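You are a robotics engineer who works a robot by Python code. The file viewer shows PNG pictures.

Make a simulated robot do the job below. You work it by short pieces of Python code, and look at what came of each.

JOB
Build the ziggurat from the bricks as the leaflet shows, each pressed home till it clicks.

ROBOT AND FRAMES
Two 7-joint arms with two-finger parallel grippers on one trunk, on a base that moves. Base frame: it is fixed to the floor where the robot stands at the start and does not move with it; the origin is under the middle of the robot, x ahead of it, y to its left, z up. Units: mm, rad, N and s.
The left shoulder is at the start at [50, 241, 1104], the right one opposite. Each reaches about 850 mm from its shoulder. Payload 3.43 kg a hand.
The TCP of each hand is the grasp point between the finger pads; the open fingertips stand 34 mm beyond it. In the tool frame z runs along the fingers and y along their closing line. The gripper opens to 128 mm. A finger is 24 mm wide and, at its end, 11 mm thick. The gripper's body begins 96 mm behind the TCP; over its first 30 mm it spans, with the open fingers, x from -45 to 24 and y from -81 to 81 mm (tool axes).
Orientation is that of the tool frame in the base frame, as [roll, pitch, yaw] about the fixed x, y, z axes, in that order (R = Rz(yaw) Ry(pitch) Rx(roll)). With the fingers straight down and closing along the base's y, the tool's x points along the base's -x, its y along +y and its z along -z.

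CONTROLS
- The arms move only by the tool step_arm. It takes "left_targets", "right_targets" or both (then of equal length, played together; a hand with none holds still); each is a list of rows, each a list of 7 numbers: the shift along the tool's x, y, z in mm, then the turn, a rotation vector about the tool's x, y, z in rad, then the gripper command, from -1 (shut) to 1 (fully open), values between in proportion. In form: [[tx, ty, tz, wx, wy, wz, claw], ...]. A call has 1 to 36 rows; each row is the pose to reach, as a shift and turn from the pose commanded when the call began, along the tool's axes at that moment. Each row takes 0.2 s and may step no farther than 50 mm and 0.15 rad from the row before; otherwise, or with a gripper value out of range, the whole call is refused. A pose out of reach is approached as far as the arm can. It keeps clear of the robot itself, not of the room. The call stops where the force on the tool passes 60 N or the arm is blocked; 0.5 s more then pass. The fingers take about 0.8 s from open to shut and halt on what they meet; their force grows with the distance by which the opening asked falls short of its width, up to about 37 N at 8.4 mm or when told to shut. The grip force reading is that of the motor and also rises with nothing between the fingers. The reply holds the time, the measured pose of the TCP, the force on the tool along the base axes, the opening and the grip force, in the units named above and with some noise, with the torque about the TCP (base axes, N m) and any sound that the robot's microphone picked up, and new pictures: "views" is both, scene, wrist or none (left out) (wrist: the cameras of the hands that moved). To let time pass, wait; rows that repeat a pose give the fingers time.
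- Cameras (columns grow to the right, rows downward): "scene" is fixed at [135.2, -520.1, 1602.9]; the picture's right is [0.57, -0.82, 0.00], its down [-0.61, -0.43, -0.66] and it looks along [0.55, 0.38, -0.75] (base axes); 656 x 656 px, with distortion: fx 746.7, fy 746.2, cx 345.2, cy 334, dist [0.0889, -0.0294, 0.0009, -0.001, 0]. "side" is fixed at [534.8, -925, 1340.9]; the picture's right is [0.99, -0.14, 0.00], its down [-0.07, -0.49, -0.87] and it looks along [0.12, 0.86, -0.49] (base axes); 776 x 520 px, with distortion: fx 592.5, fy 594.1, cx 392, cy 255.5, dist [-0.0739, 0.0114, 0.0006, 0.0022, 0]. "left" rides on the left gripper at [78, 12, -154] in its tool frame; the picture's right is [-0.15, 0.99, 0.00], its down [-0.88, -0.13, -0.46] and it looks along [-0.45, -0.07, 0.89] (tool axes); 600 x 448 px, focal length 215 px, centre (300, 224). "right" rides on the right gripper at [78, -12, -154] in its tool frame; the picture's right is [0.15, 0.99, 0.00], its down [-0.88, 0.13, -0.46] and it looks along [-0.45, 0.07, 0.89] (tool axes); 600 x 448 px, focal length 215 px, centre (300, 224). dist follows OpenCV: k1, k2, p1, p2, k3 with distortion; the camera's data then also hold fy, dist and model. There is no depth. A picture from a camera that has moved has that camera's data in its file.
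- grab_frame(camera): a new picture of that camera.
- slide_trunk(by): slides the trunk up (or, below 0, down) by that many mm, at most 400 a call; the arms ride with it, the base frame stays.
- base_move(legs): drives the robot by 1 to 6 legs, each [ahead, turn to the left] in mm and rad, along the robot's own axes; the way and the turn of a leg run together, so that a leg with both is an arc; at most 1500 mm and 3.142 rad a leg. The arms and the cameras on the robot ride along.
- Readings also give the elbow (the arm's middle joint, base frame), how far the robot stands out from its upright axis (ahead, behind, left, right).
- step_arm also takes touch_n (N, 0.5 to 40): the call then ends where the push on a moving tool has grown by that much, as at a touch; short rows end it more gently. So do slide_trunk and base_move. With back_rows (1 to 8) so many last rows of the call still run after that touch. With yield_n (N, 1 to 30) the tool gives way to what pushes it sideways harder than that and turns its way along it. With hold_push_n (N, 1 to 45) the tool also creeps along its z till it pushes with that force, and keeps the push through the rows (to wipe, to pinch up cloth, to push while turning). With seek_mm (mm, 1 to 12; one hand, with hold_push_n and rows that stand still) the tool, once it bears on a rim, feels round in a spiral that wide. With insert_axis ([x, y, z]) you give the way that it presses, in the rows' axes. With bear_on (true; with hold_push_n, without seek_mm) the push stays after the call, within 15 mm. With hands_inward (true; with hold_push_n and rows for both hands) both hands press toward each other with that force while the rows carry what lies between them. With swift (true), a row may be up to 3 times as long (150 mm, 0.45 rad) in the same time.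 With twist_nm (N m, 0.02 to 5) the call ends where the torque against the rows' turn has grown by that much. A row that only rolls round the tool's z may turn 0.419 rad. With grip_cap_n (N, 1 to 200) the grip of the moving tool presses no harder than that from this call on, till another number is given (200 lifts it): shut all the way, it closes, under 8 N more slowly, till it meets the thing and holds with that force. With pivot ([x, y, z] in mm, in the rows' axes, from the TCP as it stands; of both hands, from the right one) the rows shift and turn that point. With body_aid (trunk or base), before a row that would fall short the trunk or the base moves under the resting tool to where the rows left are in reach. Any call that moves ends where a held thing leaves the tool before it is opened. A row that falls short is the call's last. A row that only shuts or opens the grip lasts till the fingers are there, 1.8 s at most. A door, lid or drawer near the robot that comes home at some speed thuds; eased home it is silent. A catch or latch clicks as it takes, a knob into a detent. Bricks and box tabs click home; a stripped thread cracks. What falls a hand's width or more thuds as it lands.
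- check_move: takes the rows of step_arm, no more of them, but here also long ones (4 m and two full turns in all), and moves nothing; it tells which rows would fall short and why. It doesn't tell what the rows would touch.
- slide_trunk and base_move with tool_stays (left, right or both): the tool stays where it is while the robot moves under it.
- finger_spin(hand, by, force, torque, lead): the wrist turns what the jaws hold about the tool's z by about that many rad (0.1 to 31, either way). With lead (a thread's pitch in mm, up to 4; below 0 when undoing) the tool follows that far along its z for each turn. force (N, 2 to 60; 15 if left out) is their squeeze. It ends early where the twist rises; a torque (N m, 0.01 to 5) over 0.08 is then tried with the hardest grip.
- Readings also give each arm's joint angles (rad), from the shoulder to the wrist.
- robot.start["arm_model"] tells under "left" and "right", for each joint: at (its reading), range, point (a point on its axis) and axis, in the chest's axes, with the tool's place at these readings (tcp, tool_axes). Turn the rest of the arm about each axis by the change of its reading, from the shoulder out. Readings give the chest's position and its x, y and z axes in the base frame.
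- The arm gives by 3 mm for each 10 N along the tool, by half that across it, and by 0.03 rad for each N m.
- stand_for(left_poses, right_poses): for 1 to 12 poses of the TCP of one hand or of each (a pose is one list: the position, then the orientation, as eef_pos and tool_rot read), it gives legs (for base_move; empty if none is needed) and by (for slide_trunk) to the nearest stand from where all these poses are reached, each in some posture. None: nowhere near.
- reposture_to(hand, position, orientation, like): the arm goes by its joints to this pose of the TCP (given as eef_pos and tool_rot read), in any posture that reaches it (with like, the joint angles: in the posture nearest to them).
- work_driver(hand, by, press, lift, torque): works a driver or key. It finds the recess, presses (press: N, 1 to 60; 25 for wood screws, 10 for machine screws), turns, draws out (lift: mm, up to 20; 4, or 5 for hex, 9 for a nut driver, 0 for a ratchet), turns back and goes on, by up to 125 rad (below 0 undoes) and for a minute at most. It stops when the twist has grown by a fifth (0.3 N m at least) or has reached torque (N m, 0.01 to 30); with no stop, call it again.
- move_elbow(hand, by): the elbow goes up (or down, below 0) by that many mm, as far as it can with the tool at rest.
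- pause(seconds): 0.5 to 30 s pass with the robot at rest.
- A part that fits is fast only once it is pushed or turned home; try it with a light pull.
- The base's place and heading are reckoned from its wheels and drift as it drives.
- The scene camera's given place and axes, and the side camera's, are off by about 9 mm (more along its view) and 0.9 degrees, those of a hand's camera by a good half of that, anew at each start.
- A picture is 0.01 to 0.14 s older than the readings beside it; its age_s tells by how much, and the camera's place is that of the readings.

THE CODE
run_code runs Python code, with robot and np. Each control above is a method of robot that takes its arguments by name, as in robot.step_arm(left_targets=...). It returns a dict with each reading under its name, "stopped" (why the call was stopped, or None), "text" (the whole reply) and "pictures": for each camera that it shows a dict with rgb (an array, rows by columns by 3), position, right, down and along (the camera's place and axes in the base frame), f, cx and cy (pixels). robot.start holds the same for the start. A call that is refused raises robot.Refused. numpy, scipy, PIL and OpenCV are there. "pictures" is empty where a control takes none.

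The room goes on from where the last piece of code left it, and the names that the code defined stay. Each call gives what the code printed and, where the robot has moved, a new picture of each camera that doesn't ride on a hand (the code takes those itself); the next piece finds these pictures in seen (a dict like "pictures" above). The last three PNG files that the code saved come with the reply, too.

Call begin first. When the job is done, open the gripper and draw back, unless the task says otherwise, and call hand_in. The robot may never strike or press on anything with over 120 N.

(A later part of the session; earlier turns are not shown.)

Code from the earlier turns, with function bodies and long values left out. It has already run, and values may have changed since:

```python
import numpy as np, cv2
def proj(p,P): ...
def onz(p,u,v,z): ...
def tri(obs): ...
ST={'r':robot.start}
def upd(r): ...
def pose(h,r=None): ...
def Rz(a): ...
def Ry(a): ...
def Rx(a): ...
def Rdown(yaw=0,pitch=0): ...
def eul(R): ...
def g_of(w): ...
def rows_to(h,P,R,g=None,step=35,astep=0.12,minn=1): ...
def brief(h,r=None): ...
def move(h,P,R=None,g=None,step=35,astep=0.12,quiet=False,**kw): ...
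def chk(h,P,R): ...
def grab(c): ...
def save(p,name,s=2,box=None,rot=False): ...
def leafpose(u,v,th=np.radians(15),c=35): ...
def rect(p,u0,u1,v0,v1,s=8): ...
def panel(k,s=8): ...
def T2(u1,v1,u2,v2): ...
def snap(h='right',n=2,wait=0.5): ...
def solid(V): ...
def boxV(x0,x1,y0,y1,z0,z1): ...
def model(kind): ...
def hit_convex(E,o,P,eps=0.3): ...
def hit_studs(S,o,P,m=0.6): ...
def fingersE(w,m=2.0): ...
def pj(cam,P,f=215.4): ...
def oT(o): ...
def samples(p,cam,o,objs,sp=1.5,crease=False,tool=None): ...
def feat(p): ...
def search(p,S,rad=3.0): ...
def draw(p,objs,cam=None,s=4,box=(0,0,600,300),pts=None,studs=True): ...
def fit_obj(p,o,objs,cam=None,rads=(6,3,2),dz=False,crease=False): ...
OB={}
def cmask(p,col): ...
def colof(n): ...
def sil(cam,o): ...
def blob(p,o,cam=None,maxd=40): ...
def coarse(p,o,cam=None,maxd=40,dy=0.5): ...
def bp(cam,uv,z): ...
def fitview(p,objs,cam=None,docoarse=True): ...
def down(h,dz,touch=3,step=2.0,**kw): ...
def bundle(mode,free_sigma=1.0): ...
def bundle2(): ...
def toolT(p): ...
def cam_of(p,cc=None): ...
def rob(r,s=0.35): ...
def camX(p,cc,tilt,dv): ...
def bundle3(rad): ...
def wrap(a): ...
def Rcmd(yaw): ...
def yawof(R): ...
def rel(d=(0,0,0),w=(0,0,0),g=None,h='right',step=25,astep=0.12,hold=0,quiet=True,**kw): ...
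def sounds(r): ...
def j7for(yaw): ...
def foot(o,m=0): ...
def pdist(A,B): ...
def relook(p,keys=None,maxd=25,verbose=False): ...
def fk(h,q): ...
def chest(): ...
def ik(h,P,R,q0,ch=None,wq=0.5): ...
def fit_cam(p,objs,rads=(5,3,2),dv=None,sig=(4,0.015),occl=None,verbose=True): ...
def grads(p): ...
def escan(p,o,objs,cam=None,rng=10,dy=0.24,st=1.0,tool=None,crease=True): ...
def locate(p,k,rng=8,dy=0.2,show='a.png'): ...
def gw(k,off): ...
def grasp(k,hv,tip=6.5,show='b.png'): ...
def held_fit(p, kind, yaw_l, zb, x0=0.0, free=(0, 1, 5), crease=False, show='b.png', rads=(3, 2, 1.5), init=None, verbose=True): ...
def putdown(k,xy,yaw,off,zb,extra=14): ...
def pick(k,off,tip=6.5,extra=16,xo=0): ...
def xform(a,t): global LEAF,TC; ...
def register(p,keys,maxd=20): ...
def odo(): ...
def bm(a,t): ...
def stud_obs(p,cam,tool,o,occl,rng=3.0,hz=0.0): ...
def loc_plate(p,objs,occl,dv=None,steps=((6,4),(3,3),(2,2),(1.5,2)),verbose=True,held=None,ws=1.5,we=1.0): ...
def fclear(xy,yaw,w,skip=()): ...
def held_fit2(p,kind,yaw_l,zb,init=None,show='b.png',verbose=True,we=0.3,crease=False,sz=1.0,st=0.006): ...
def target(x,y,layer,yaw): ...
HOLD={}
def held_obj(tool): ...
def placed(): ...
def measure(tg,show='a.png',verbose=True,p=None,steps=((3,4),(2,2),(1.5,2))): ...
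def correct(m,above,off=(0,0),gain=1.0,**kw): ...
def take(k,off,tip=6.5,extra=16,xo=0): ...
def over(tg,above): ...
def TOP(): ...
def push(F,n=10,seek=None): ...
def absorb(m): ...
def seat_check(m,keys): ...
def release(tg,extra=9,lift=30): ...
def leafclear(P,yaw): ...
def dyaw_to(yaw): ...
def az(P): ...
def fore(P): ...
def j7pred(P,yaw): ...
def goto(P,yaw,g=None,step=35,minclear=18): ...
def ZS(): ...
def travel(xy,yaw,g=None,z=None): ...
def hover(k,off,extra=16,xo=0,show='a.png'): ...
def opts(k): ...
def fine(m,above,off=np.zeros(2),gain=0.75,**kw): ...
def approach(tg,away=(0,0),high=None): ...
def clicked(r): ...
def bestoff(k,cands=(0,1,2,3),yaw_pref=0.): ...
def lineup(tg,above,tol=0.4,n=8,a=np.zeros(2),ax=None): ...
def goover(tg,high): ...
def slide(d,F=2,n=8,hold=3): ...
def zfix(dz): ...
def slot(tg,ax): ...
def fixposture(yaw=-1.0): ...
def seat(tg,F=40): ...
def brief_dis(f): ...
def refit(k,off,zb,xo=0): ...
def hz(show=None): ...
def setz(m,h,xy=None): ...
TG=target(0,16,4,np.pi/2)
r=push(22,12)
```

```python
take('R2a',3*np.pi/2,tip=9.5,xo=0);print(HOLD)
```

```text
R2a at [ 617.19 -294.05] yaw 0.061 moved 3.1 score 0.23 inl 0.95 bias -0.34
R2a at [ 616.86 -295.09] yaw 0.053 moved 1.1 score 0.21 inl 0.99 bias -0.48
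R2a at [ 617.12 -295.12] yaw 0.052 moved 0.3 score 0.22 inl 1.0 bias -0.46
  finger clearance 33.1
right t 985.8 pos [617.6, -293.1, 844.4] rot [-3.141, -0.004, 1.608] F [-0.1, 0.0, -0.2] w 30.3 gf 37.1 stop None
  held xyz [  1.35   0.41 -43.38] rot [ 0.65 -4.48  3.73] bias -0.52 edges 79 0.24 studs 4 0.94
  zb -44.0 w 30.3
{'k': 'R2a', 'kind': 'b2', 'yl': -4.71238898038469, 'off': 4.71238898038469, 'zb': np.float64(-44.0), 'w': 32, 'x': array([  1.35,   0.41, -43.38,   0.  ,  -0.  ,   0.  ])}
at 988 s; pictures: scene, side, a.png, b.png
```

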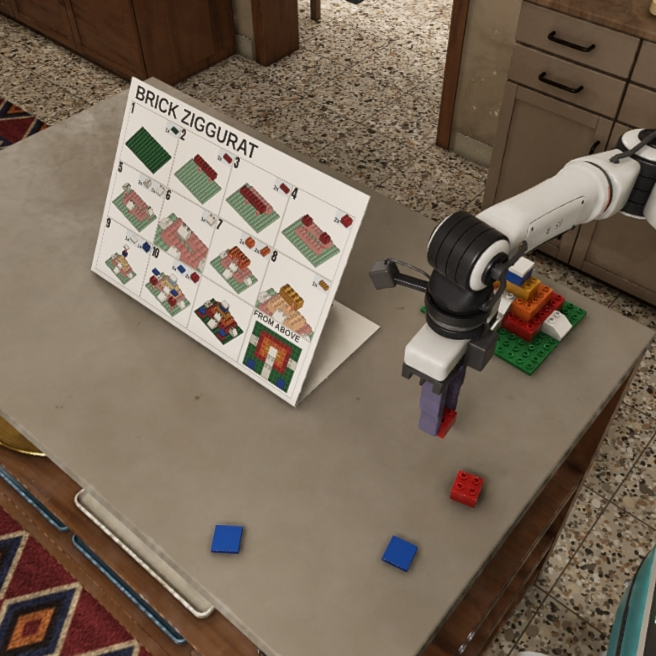

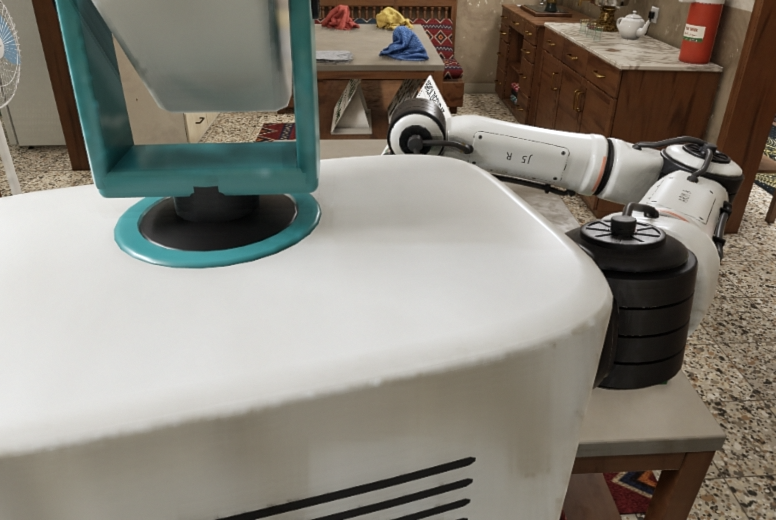

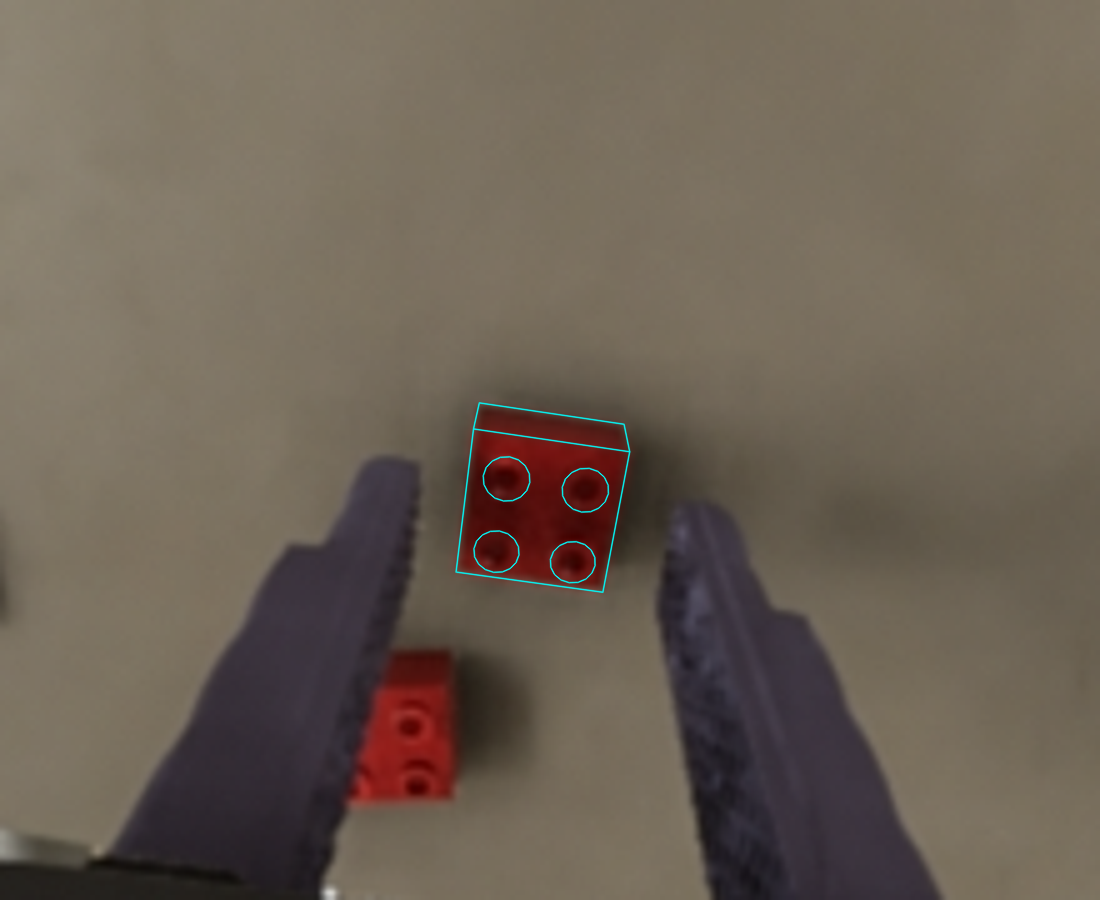

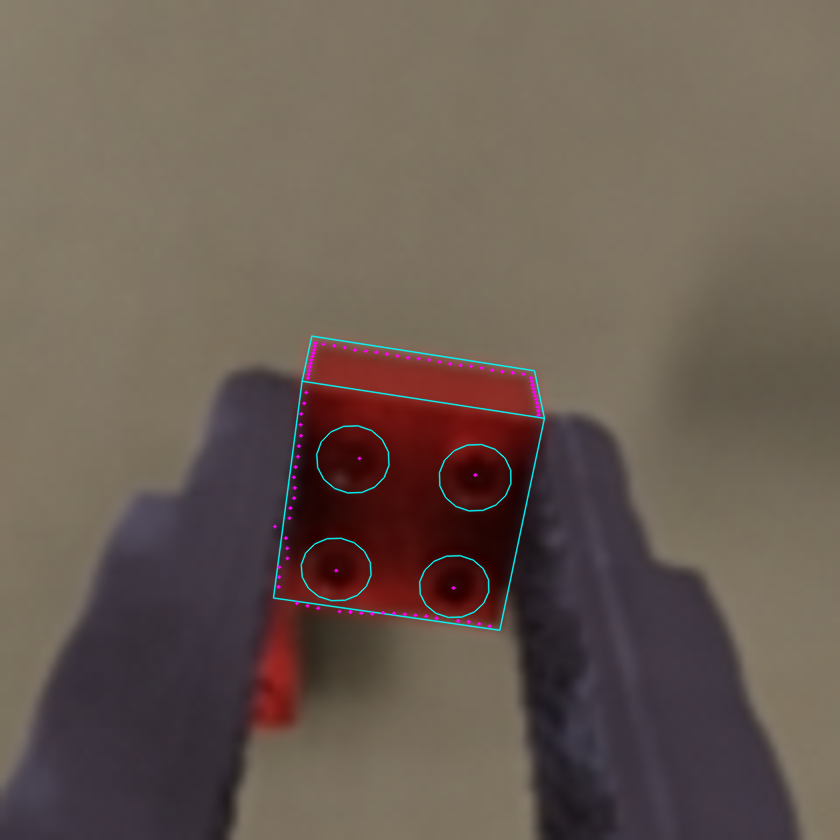

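```python
zb=HOLD['zb']
travel((720,-290),-0.06)
p=refit('R2a',3*np.pi/2,zb,xo=-1.3)
TG=target(-64,-64,0,np.pi/2-3*np.pi/2);print(TG)
m=approach(TG,high=22);m=measure(TG)
```

```text
held xyz [  1.71   0.63 -44.95] rot [-1.31 -1.   13.57] bias -0.26 edges 74 0.56 studs 4 0.28
zb -44.0 w 30.3
(array([ 831.21, -178.47,  807.3 ]), np.float64(-4.77066667983459))
  err [   2.71    0.14 -104.34] rot [ 3.69 -4.54 -3.62] | dv [ 0.19 -1.02 -0.1 ] [2.2  5.59 0.35] studs 38 0.15 F [-0.11, 0.05, -0.15]
  err [ -2.06   0.   -19.85] rot [ 1.8   7.88 -2.21] | dv [-1.7   0.33  0.08] [-1.64 -0.41  0.94] studs 27 0.13 F [-0.12, -0.28, 0.04]
  err [  0.13   0.39 -22.92] rot [ 1.33  7.68 -1.97] | dv [-1.28 -1.97 -0.24] [-1.31 -2.21  0.71] studs 27 0.12 F [0.1, -0.22, -0.02]
  err [ 0.73  0.32 -7.9 ] rot [ 0.34 11.22 -3.64] | dv [-2.23 -0.16 -1.17] [-0.19 -3.75  2.38] studs 27 0.13 F [-0.36, -0.17, -0.33]
  err [-0.16 -0.4  -7.15] rot [ 2.63 -0.75  4.06] | dv [-0.51  0.09 -0.19] [-1.18 -1.9  -0.32] studs 27 0.07 F [-0.13, 0.36, -0.32]
  err [-0.01 -0.46 -7.19] rot [ 2.89 -0.94  3.65] | dv [-0.65  0.15 -0.15] [-1.44 -1.7   0.1 ] studs 26 0.07 F [0.61, 0.21, 0.16]
at 1001 s; pictures: scene, side, b.png, a.png
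```

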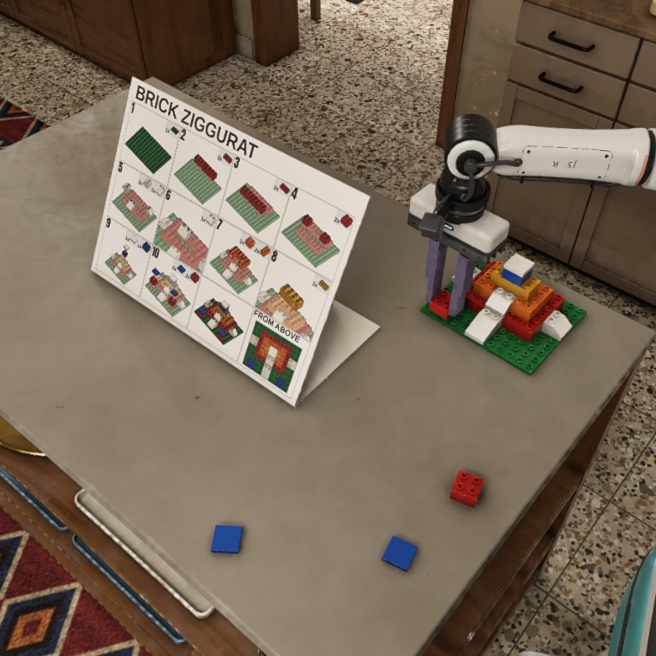

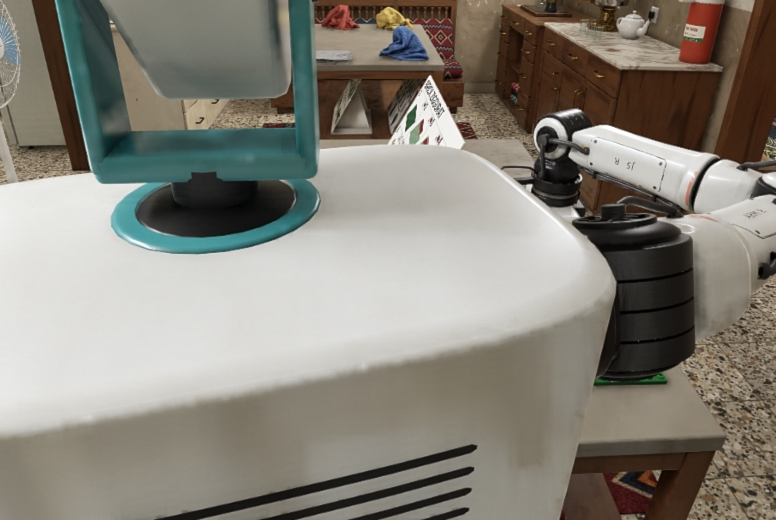

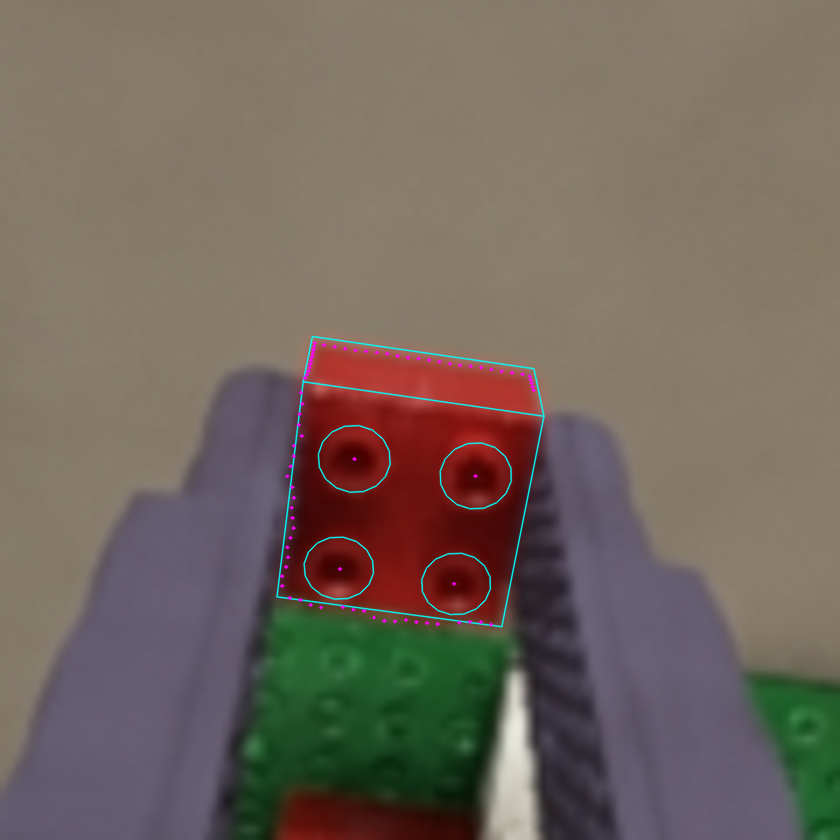

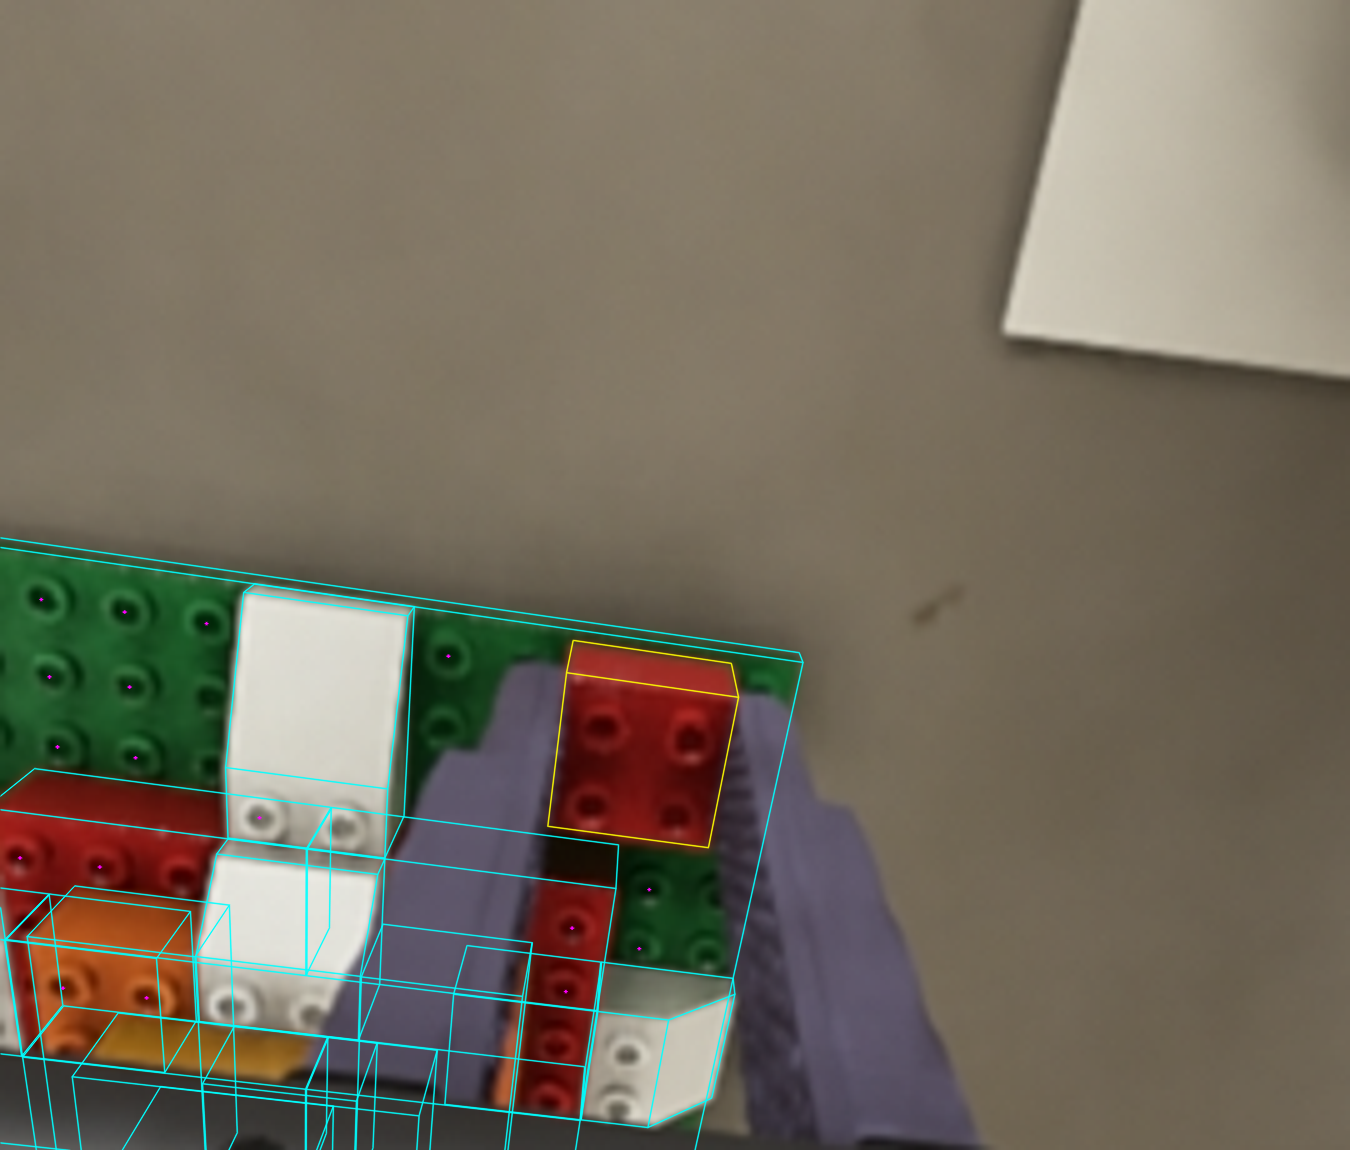

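```python
c=seat(TG,26);print(c)
if c: m=release(TG)
```

```text
right t 1003.2 pos [830.6, -176.3, 854.5] rot [-3.141, -0.002, 3.066] F [0.1, 0.1, 4.6] w 30.3 gf 36.8 stop None
  err [ 0.13 -0.76 -2.75] rot [ 1.95 -2.35  2.58] | dv [-1.13 -1.89  0.5 ] [-0.5  -0.29  1.16] studs 24 0.11 F [0.54, -0.65, 4.25]
right t 1005.2 pos [830.6, -176.6, 854.3] rot [3.141, -0.002, 3.066] F [2.1, -0.4, 0.8] w 30.3 gf 37.1 stop None
right t 1007.6 pos [831.1, -178.3, 853.1] rot [3.141, -0.002, 3.066] F [0.3, 1.0, 2.3] w 30.3 gf 36.9 stop None
right t 1009.0 pos [831.0, -178.3, 852.7] rot [3.139, -0.001, 3.067] F [-0.9, -0.3, 5.1] w 30.3 gf 37.1 stop None
  err [-0.53 -0.05 -1.59] rot [ 0.19 -2.72  2.6 ] | dv [-0.85 -0.67  1.15] [-0.66  1.22  0.15] studs 24 0.12 F [0.19, 0.09, 4.48]
right t 1012.1 pos [830.5, -178.3, 850.8] rot [3.138, -0.003, 3.067] F [3.0, -3.7, 26.5] w 30.3 gf 37.1 stop None
  >> heard: click
  err [-0.59 -0.11  1.74] rot [-1.6  -5.12  3.14] | dv [-0.19 -0.7  -0.28] [-0.01  1.7  -0.39] studs 23 0.1 F [1.85, -2.61, 25.1]
True
right t 1014.4 pos [830.5, -178.2, 850.9] rot [3.138, -0.001, 3.067] F [-0.2, 0.3, 2.1] w 30.3 gf 36.4 stop None
  seat R2a studs 4 shift [0.01 0.01] max 0.6 as height 0.08
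  plate dv [-0.67  0.49  0.62] [-1.6   0.67 -1.43]
at 1018 s; pictures: scene, side, a.png
```

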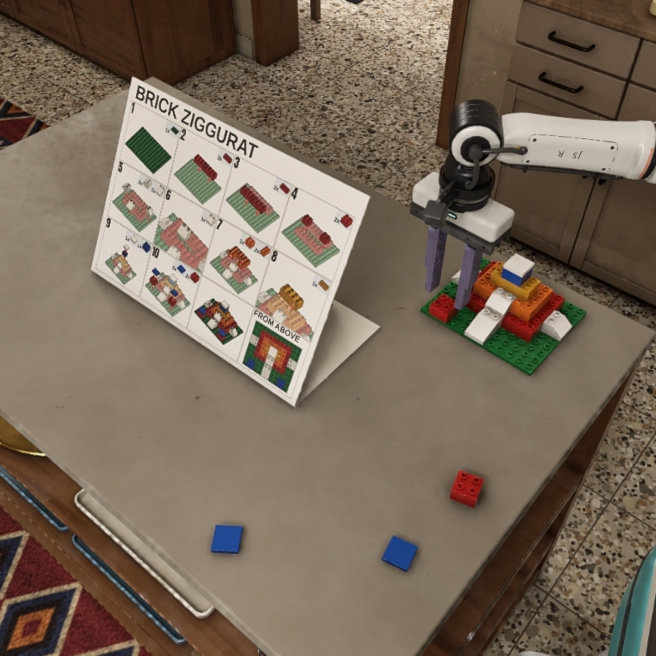

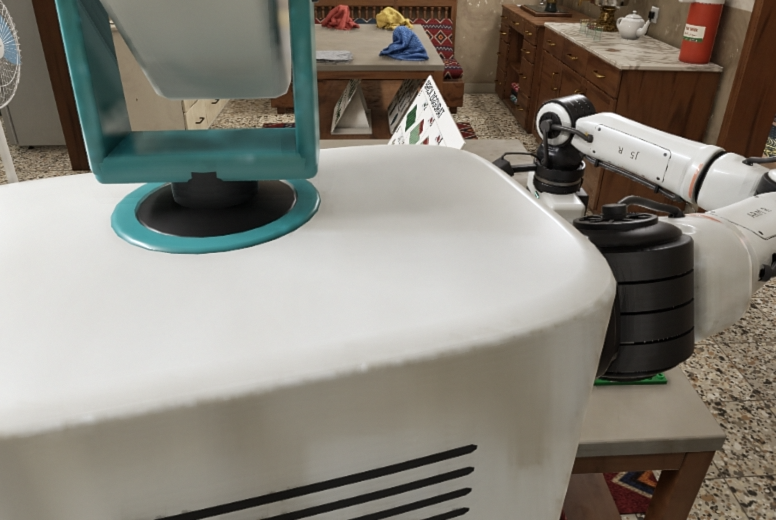

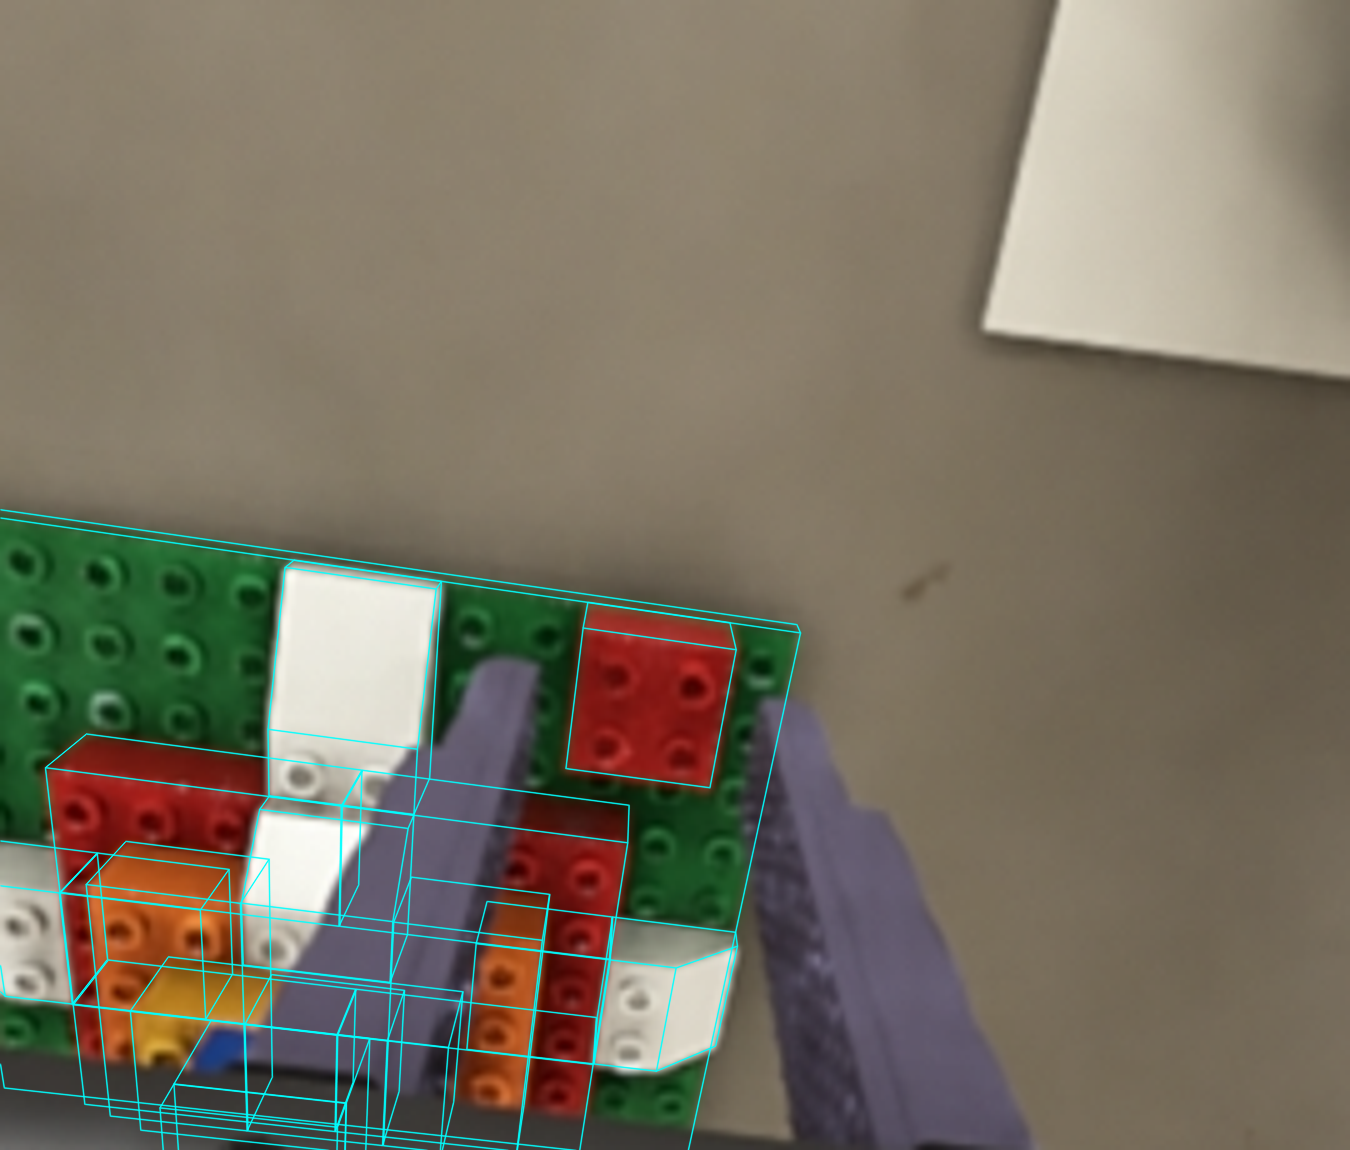

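```python
opts('R2c')
take('R2c',0,tip=9.5,xo=0);print(HOLD)
print([ (k,v) for k,v in ST['r'].items() if 'joint' in k and 'right' in k])
```

```text
R2c off 0 yaw 0.23 fing 78.7 leaf 172.0 193.0 j7 -0.16 reach 272
R2c off 1 yaw 1.8 fing 55.6 leaf 190.0 206.0 j7 -1.73 reach 272
R2c off 2 yaw -2.92 fing 78.7 leaf 169.0 186.0 j7 2.98 reach 272
R2c off 3 yaw -1.34 fing 55.6 leaf 151.0 188.0 j7 1.41 reach 272
R2c at [ 590.91 -357.66] yaw 0.232 moved 2.3 score 0.22 inl 0.95 bias -0.25
R2c at [ 591.3  -358.41] yaw 0.227 moved 0.8 score 0.21 inl 1.0 bias -0.29
R2c at [ 589.28 -358.58] yaw 0.225 moved 2.0 score 0.23 inl 1.0 bias -0.3
  finger clearance 81.4
right t 1027.7 pos [590.9, -356.1, 843.1] rot [3.141, 0.006, -2.931] F [0.6, 0.6, 0.4] w 30.5 gf 36.3 stop None
  held xyz [  0.35   0.89 -42.09] rot [-0.41 -3.4  16.51] bias -0.15 edges 80 0.33 studs 4 0.34
  zb -42.7 w 30.5
{'k': 'R2c', 'kind': 'b2', 'yl': 0, 'off': 0, 'zb': np.float64(-42.700000000000045), 'w': 32, 'x': array([  0.35,   0.89, -42.09,  -0.  ,  -0.  ,   0.02])}
[('right_joint angles', [1.34, 0.885, -1.311, 2.346, -1.62, 1.735, -0.136])]
at 1030 s; pictures: scene, side, a.png, b.png
```

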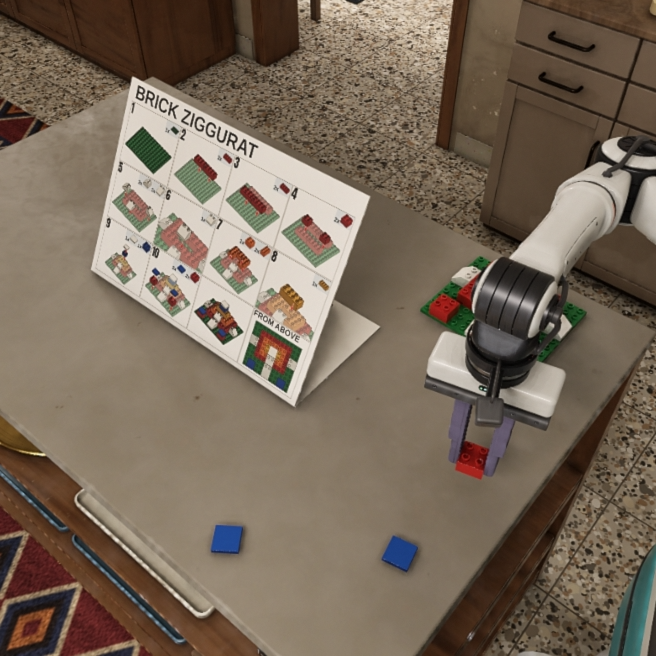

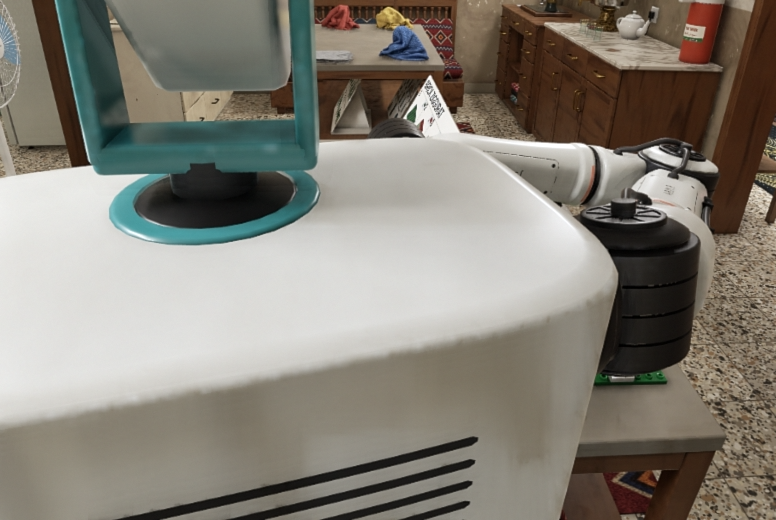

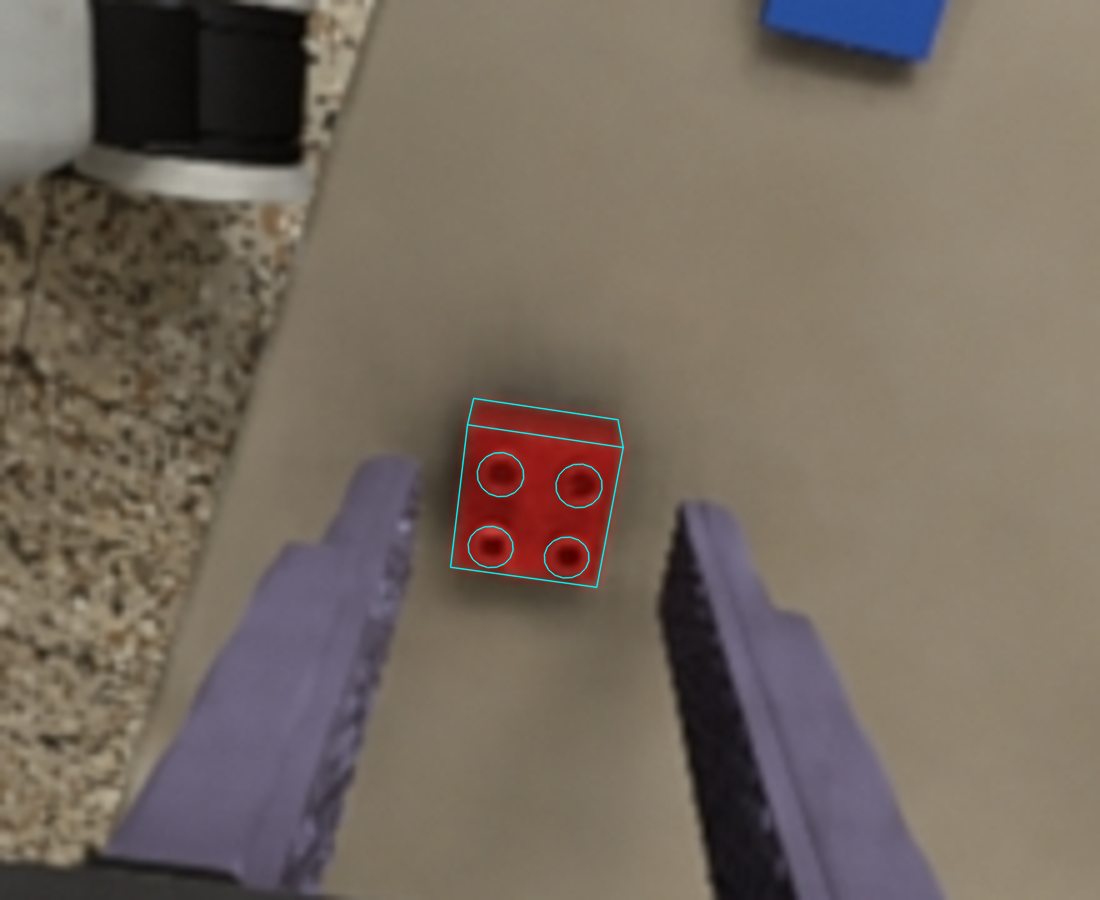

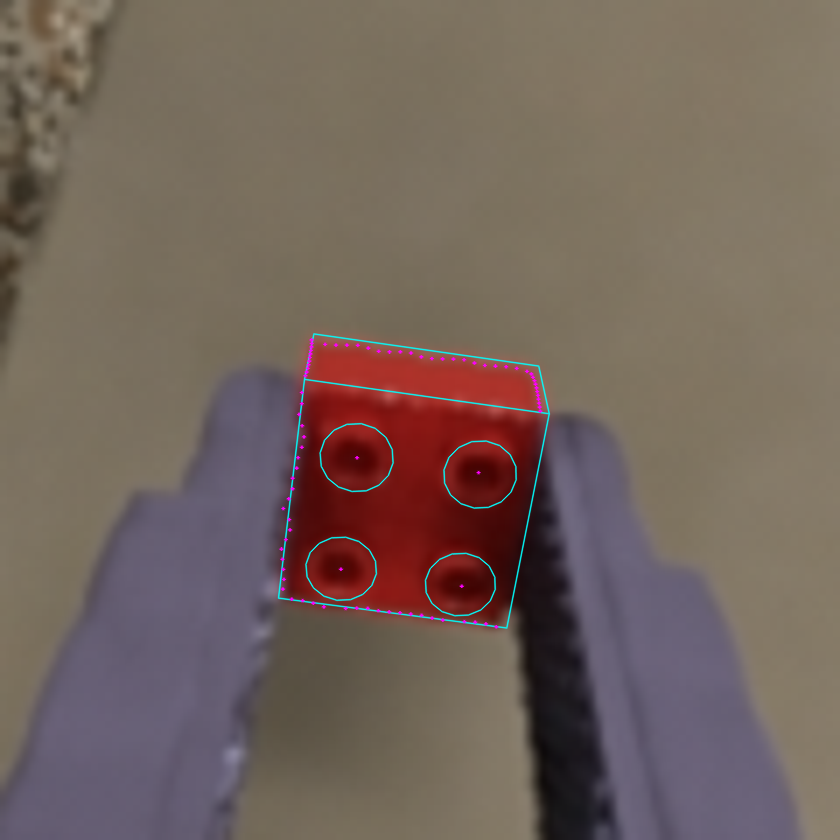

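```python
TG=target(64,-64,0,np.pi/2);print(TG)
m=approach(TG,high=22);m=measure(TG)
```

```text
(array([ 824.61, -306.75,  807.3 ]), np.float64(-0.05684735144772968))
  err [  -1.68    0.28 -105.46] rot [-2.24 -1.04 -2.06] | dv [ 1.26 -0.81 -0.96] [ 1.01  1.98 -0.7 ] studs 33 0.17 F [-0.11, 0.08, 0.14]
  err [  0.98   1.54 -22.22] rot [ 3.08  1.52 -5.53] | dv [ 1.79 -0.95  0.31] [ 0.86 -0.95  2.75] studs 21 0.1 F [-0.3, 0.19, 0.44]
  err [  0.02   0.69 -22.7 ] rot [ 3.54  0.52 -4.46] | dv [ 1.99 -1.28 -0.51] [0.4  0.05 1.68] studs 21 0.08 F [-0.04, -0.06, 0.4]
  err [-0.94 -0.69 -4.97] rot [ 2.2  -0.55 -5.22] | dv [ 2.3  -1.06 -0.44] [1.74 1.13 2.44] studs 18 0.07 F [0.25, 0.06, -0.26]
  err [ 0.04 -0.02 -6.39] rot [ 4.57  1.42 -4.29] | dv [ 1.44 -2.13  0.88] [-0.63 -0.85  1.52] studs 18 0.07 F [-0.1, 0.05, 0.07]
  err [ 0.02 -0.04 -6.39] rot [ 5.3   1.77 -4.19] | dv [ 1.44 -2.08  0.88] [-1.36 -1.2   1.42] studs 18 0.08 F [-0.43, -0.21, 0.22]
at 1040 s; pictures: scene, side, a.png
```

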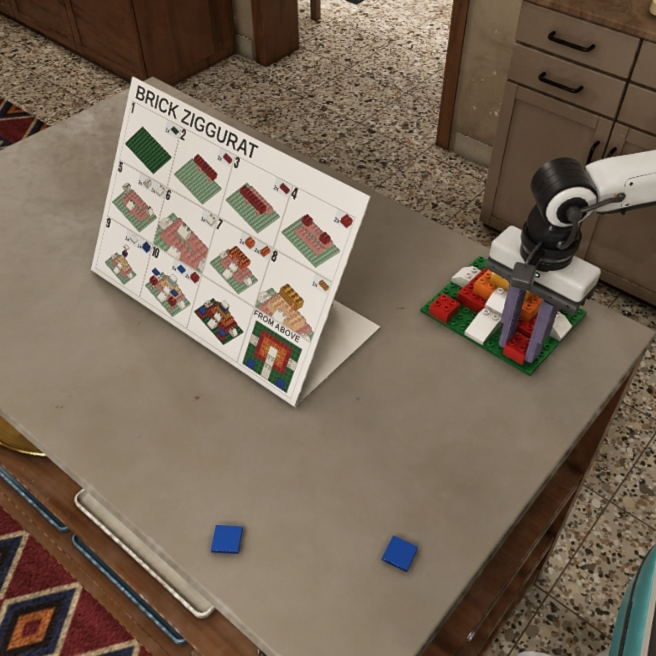

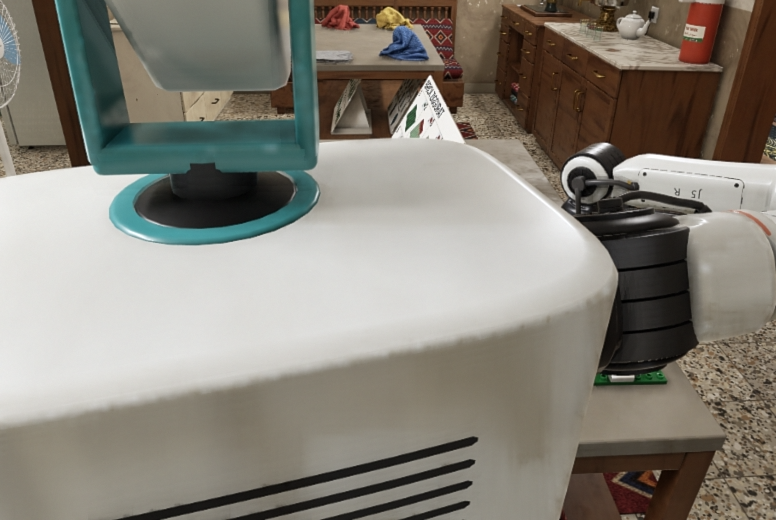

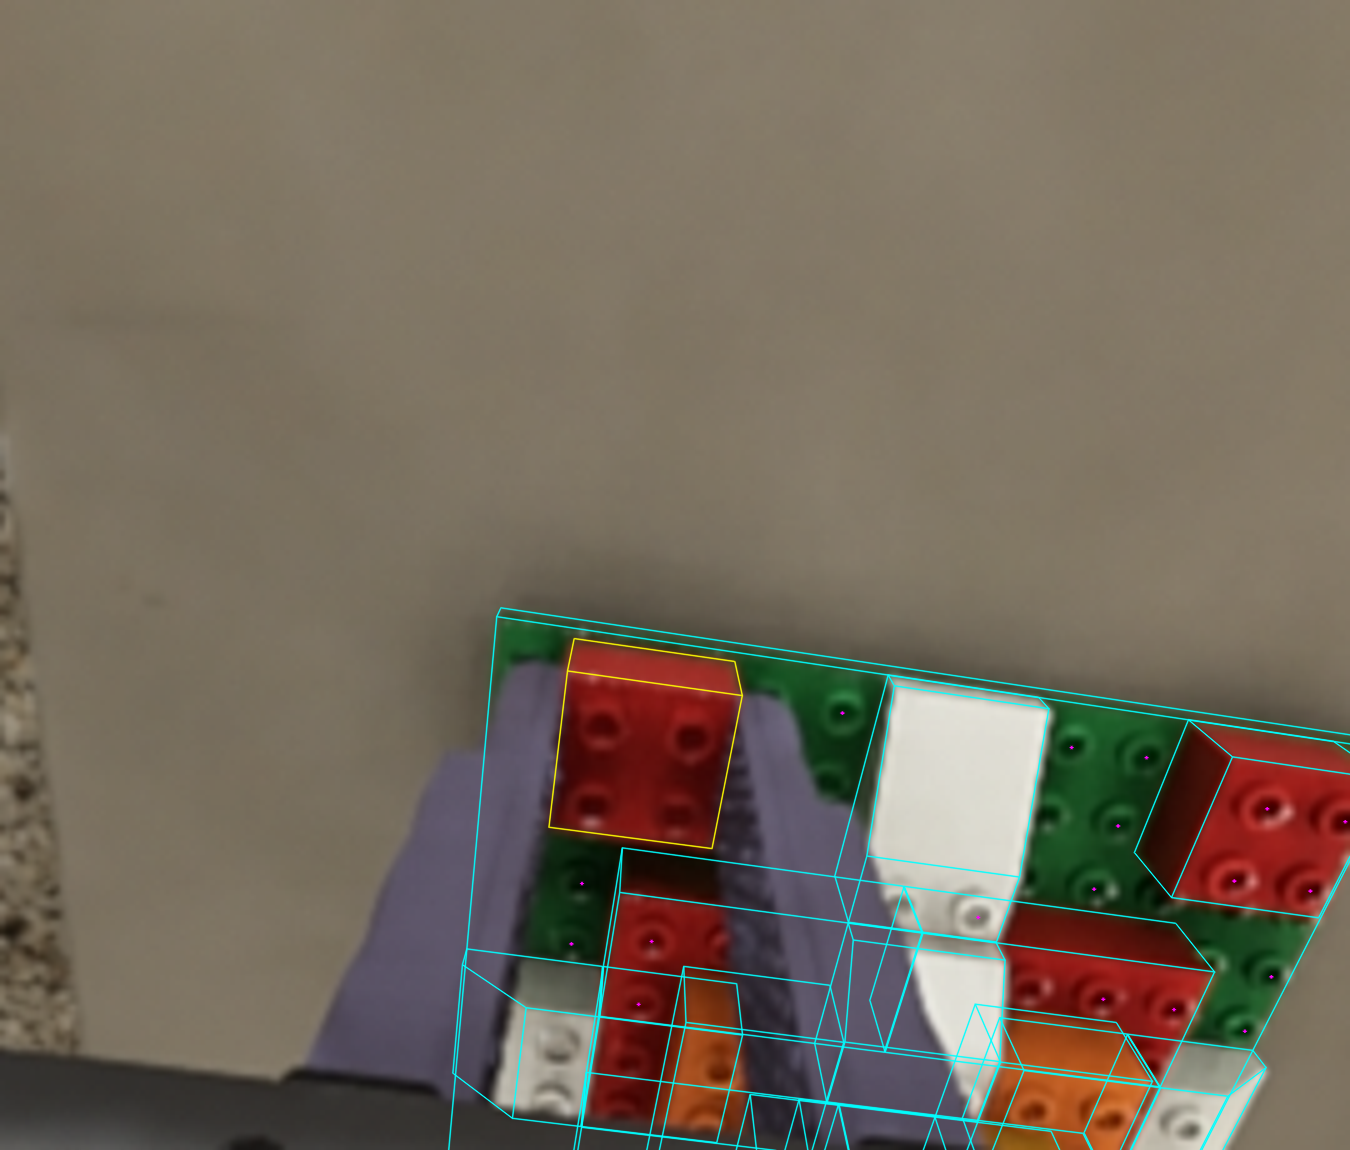

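```python
c=seat(TG,26);print(c)
if c: m=release(TG)
```

```text
right t 1042.2 pos [823.3, -307.1, 850.5] rot [-3.14, 0.0, 3.067] F [0.5, -0.2, 4.5] w 30.3 gf 37.1 stop None
  err [-0.38 -0.33 -2.15] rot [ 2.83  0.35 -2.9 ] | dv [ 1.41 -0.1   1.14] [0.19 1.29 4.12] studs 17 0.07 F [0.53, -0.7, 5.26]
right t 1044.1 pos [823.3, -307.1, 850.4] rot [-3.14, 0.0, 3.067] F [0.7, -0.7, 2.3] w 30.3 gf 37.1 stop None
right t 1046.5 pos [823.3, -307.1, 850.5] rot [-3.14, 0.0, 3.067] F [0.1, 0.5, 1.8] w 30.3 gf 36.7 stop None
right t 1047.9 pos [823.3, -307.1, 850.4] rot [-3.14, 0.0, 3.067] F [0.2, -0.3, 4.7] w 30.3 gf 37.3 stop None
  err [-0.42 -0.3  -2.2 ] rot [ 3.38 -0.02 -3.52] | dv [ 1.45 -0.1   1.19] [-0.36  1.66  4.74] studs 17 0.06 F [0.58, -0.42, 4.85]
right t 1051.0 pos [822.8, -305.5, 848.4] rot [3.139, -0.002, 3.07] F [2.5, -0.8, 24.8] w 30.3 gf 37.2 stop None
  >> heard: click
  err [-0.44 -0.39  1.17] rot [-3.18 -3.04 -5.25] | dv [ 2.1  -1.99 -0.08] [1.74 0.99 3.49] studs 17 0.09 F [2.19, -0.98, 24.39]
True
right t 1053.3 pos [822.7, -305.4, 848.4] rot [3.141, -0.004, 3.067] F [0.4, -1.7, 1.8] w 30.3 gf 36.9 stop None
  seat R2c studs 4 shift [0.06 0.27] max 0.67 as height 0.23
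  plate dv [ 1.94 -0.99  0.17] [-2.44 -3.64  4.9 ]
at 1056 s; pictures: scene, side, a.png
```

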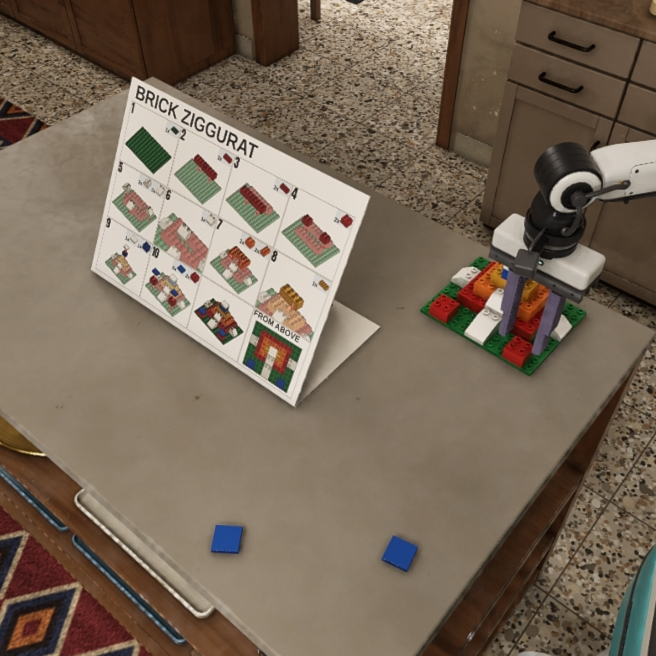

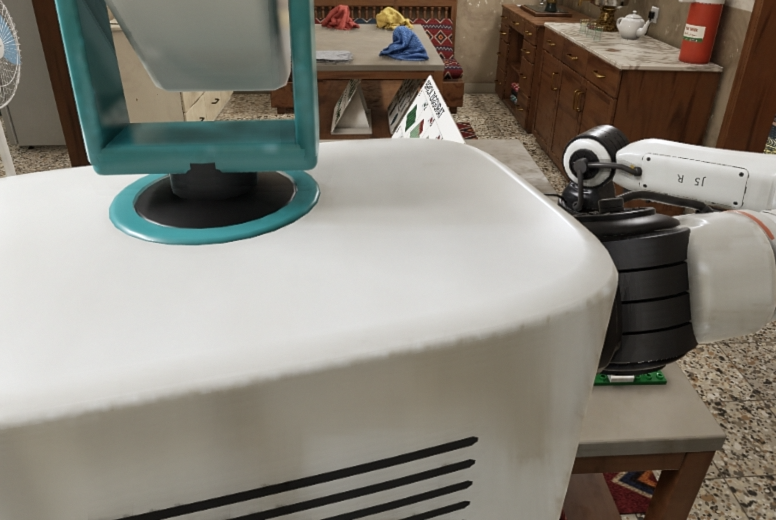

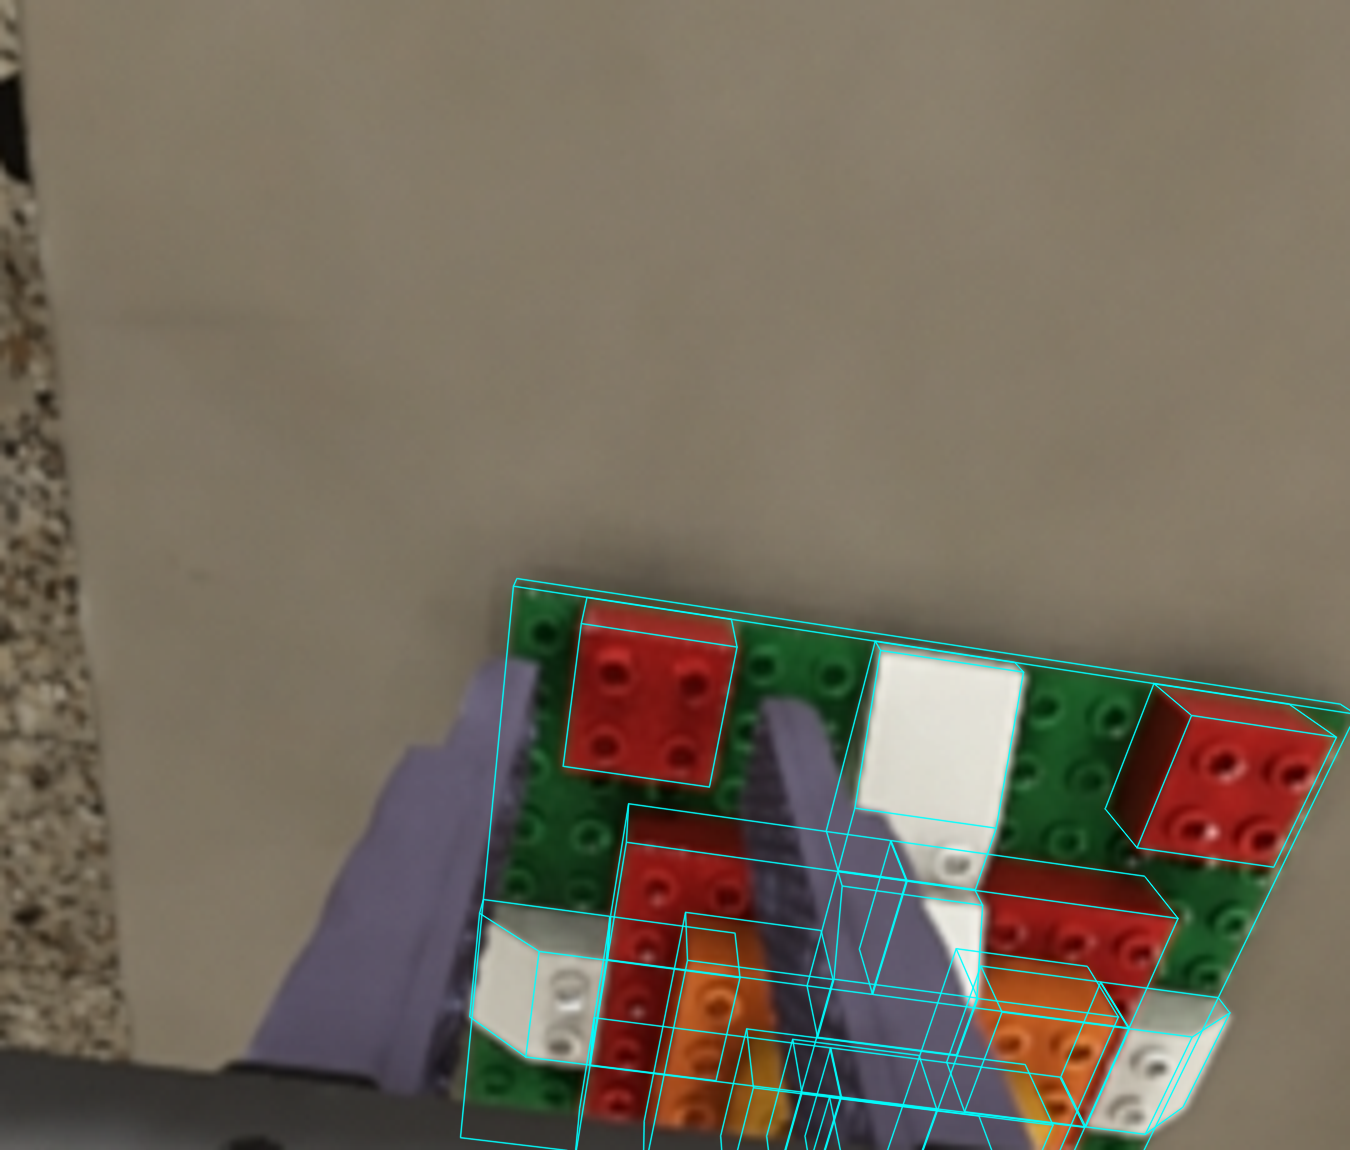

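```python
hv=hover('Tbb',0,extra=16,xo=0,show='a.png')
```

```text
Tbb at [ 474.97 -337.9 ] yaw 0.188 moved 2.7 score 0.27 inl 1.0 bias -0.27
Tbb at [ 474.26 -336.99] yaw 0.187 moved 1.2 score 0.25 inl 0.97 bias -0.24
Tbb at [ 476.2  -337.51] yaw 0.181 moved 2.0 score 0.25 inl 0.97 bias -0.26
  finger clearance 99
at 1064 s; pictures: scene, side, a.png
```

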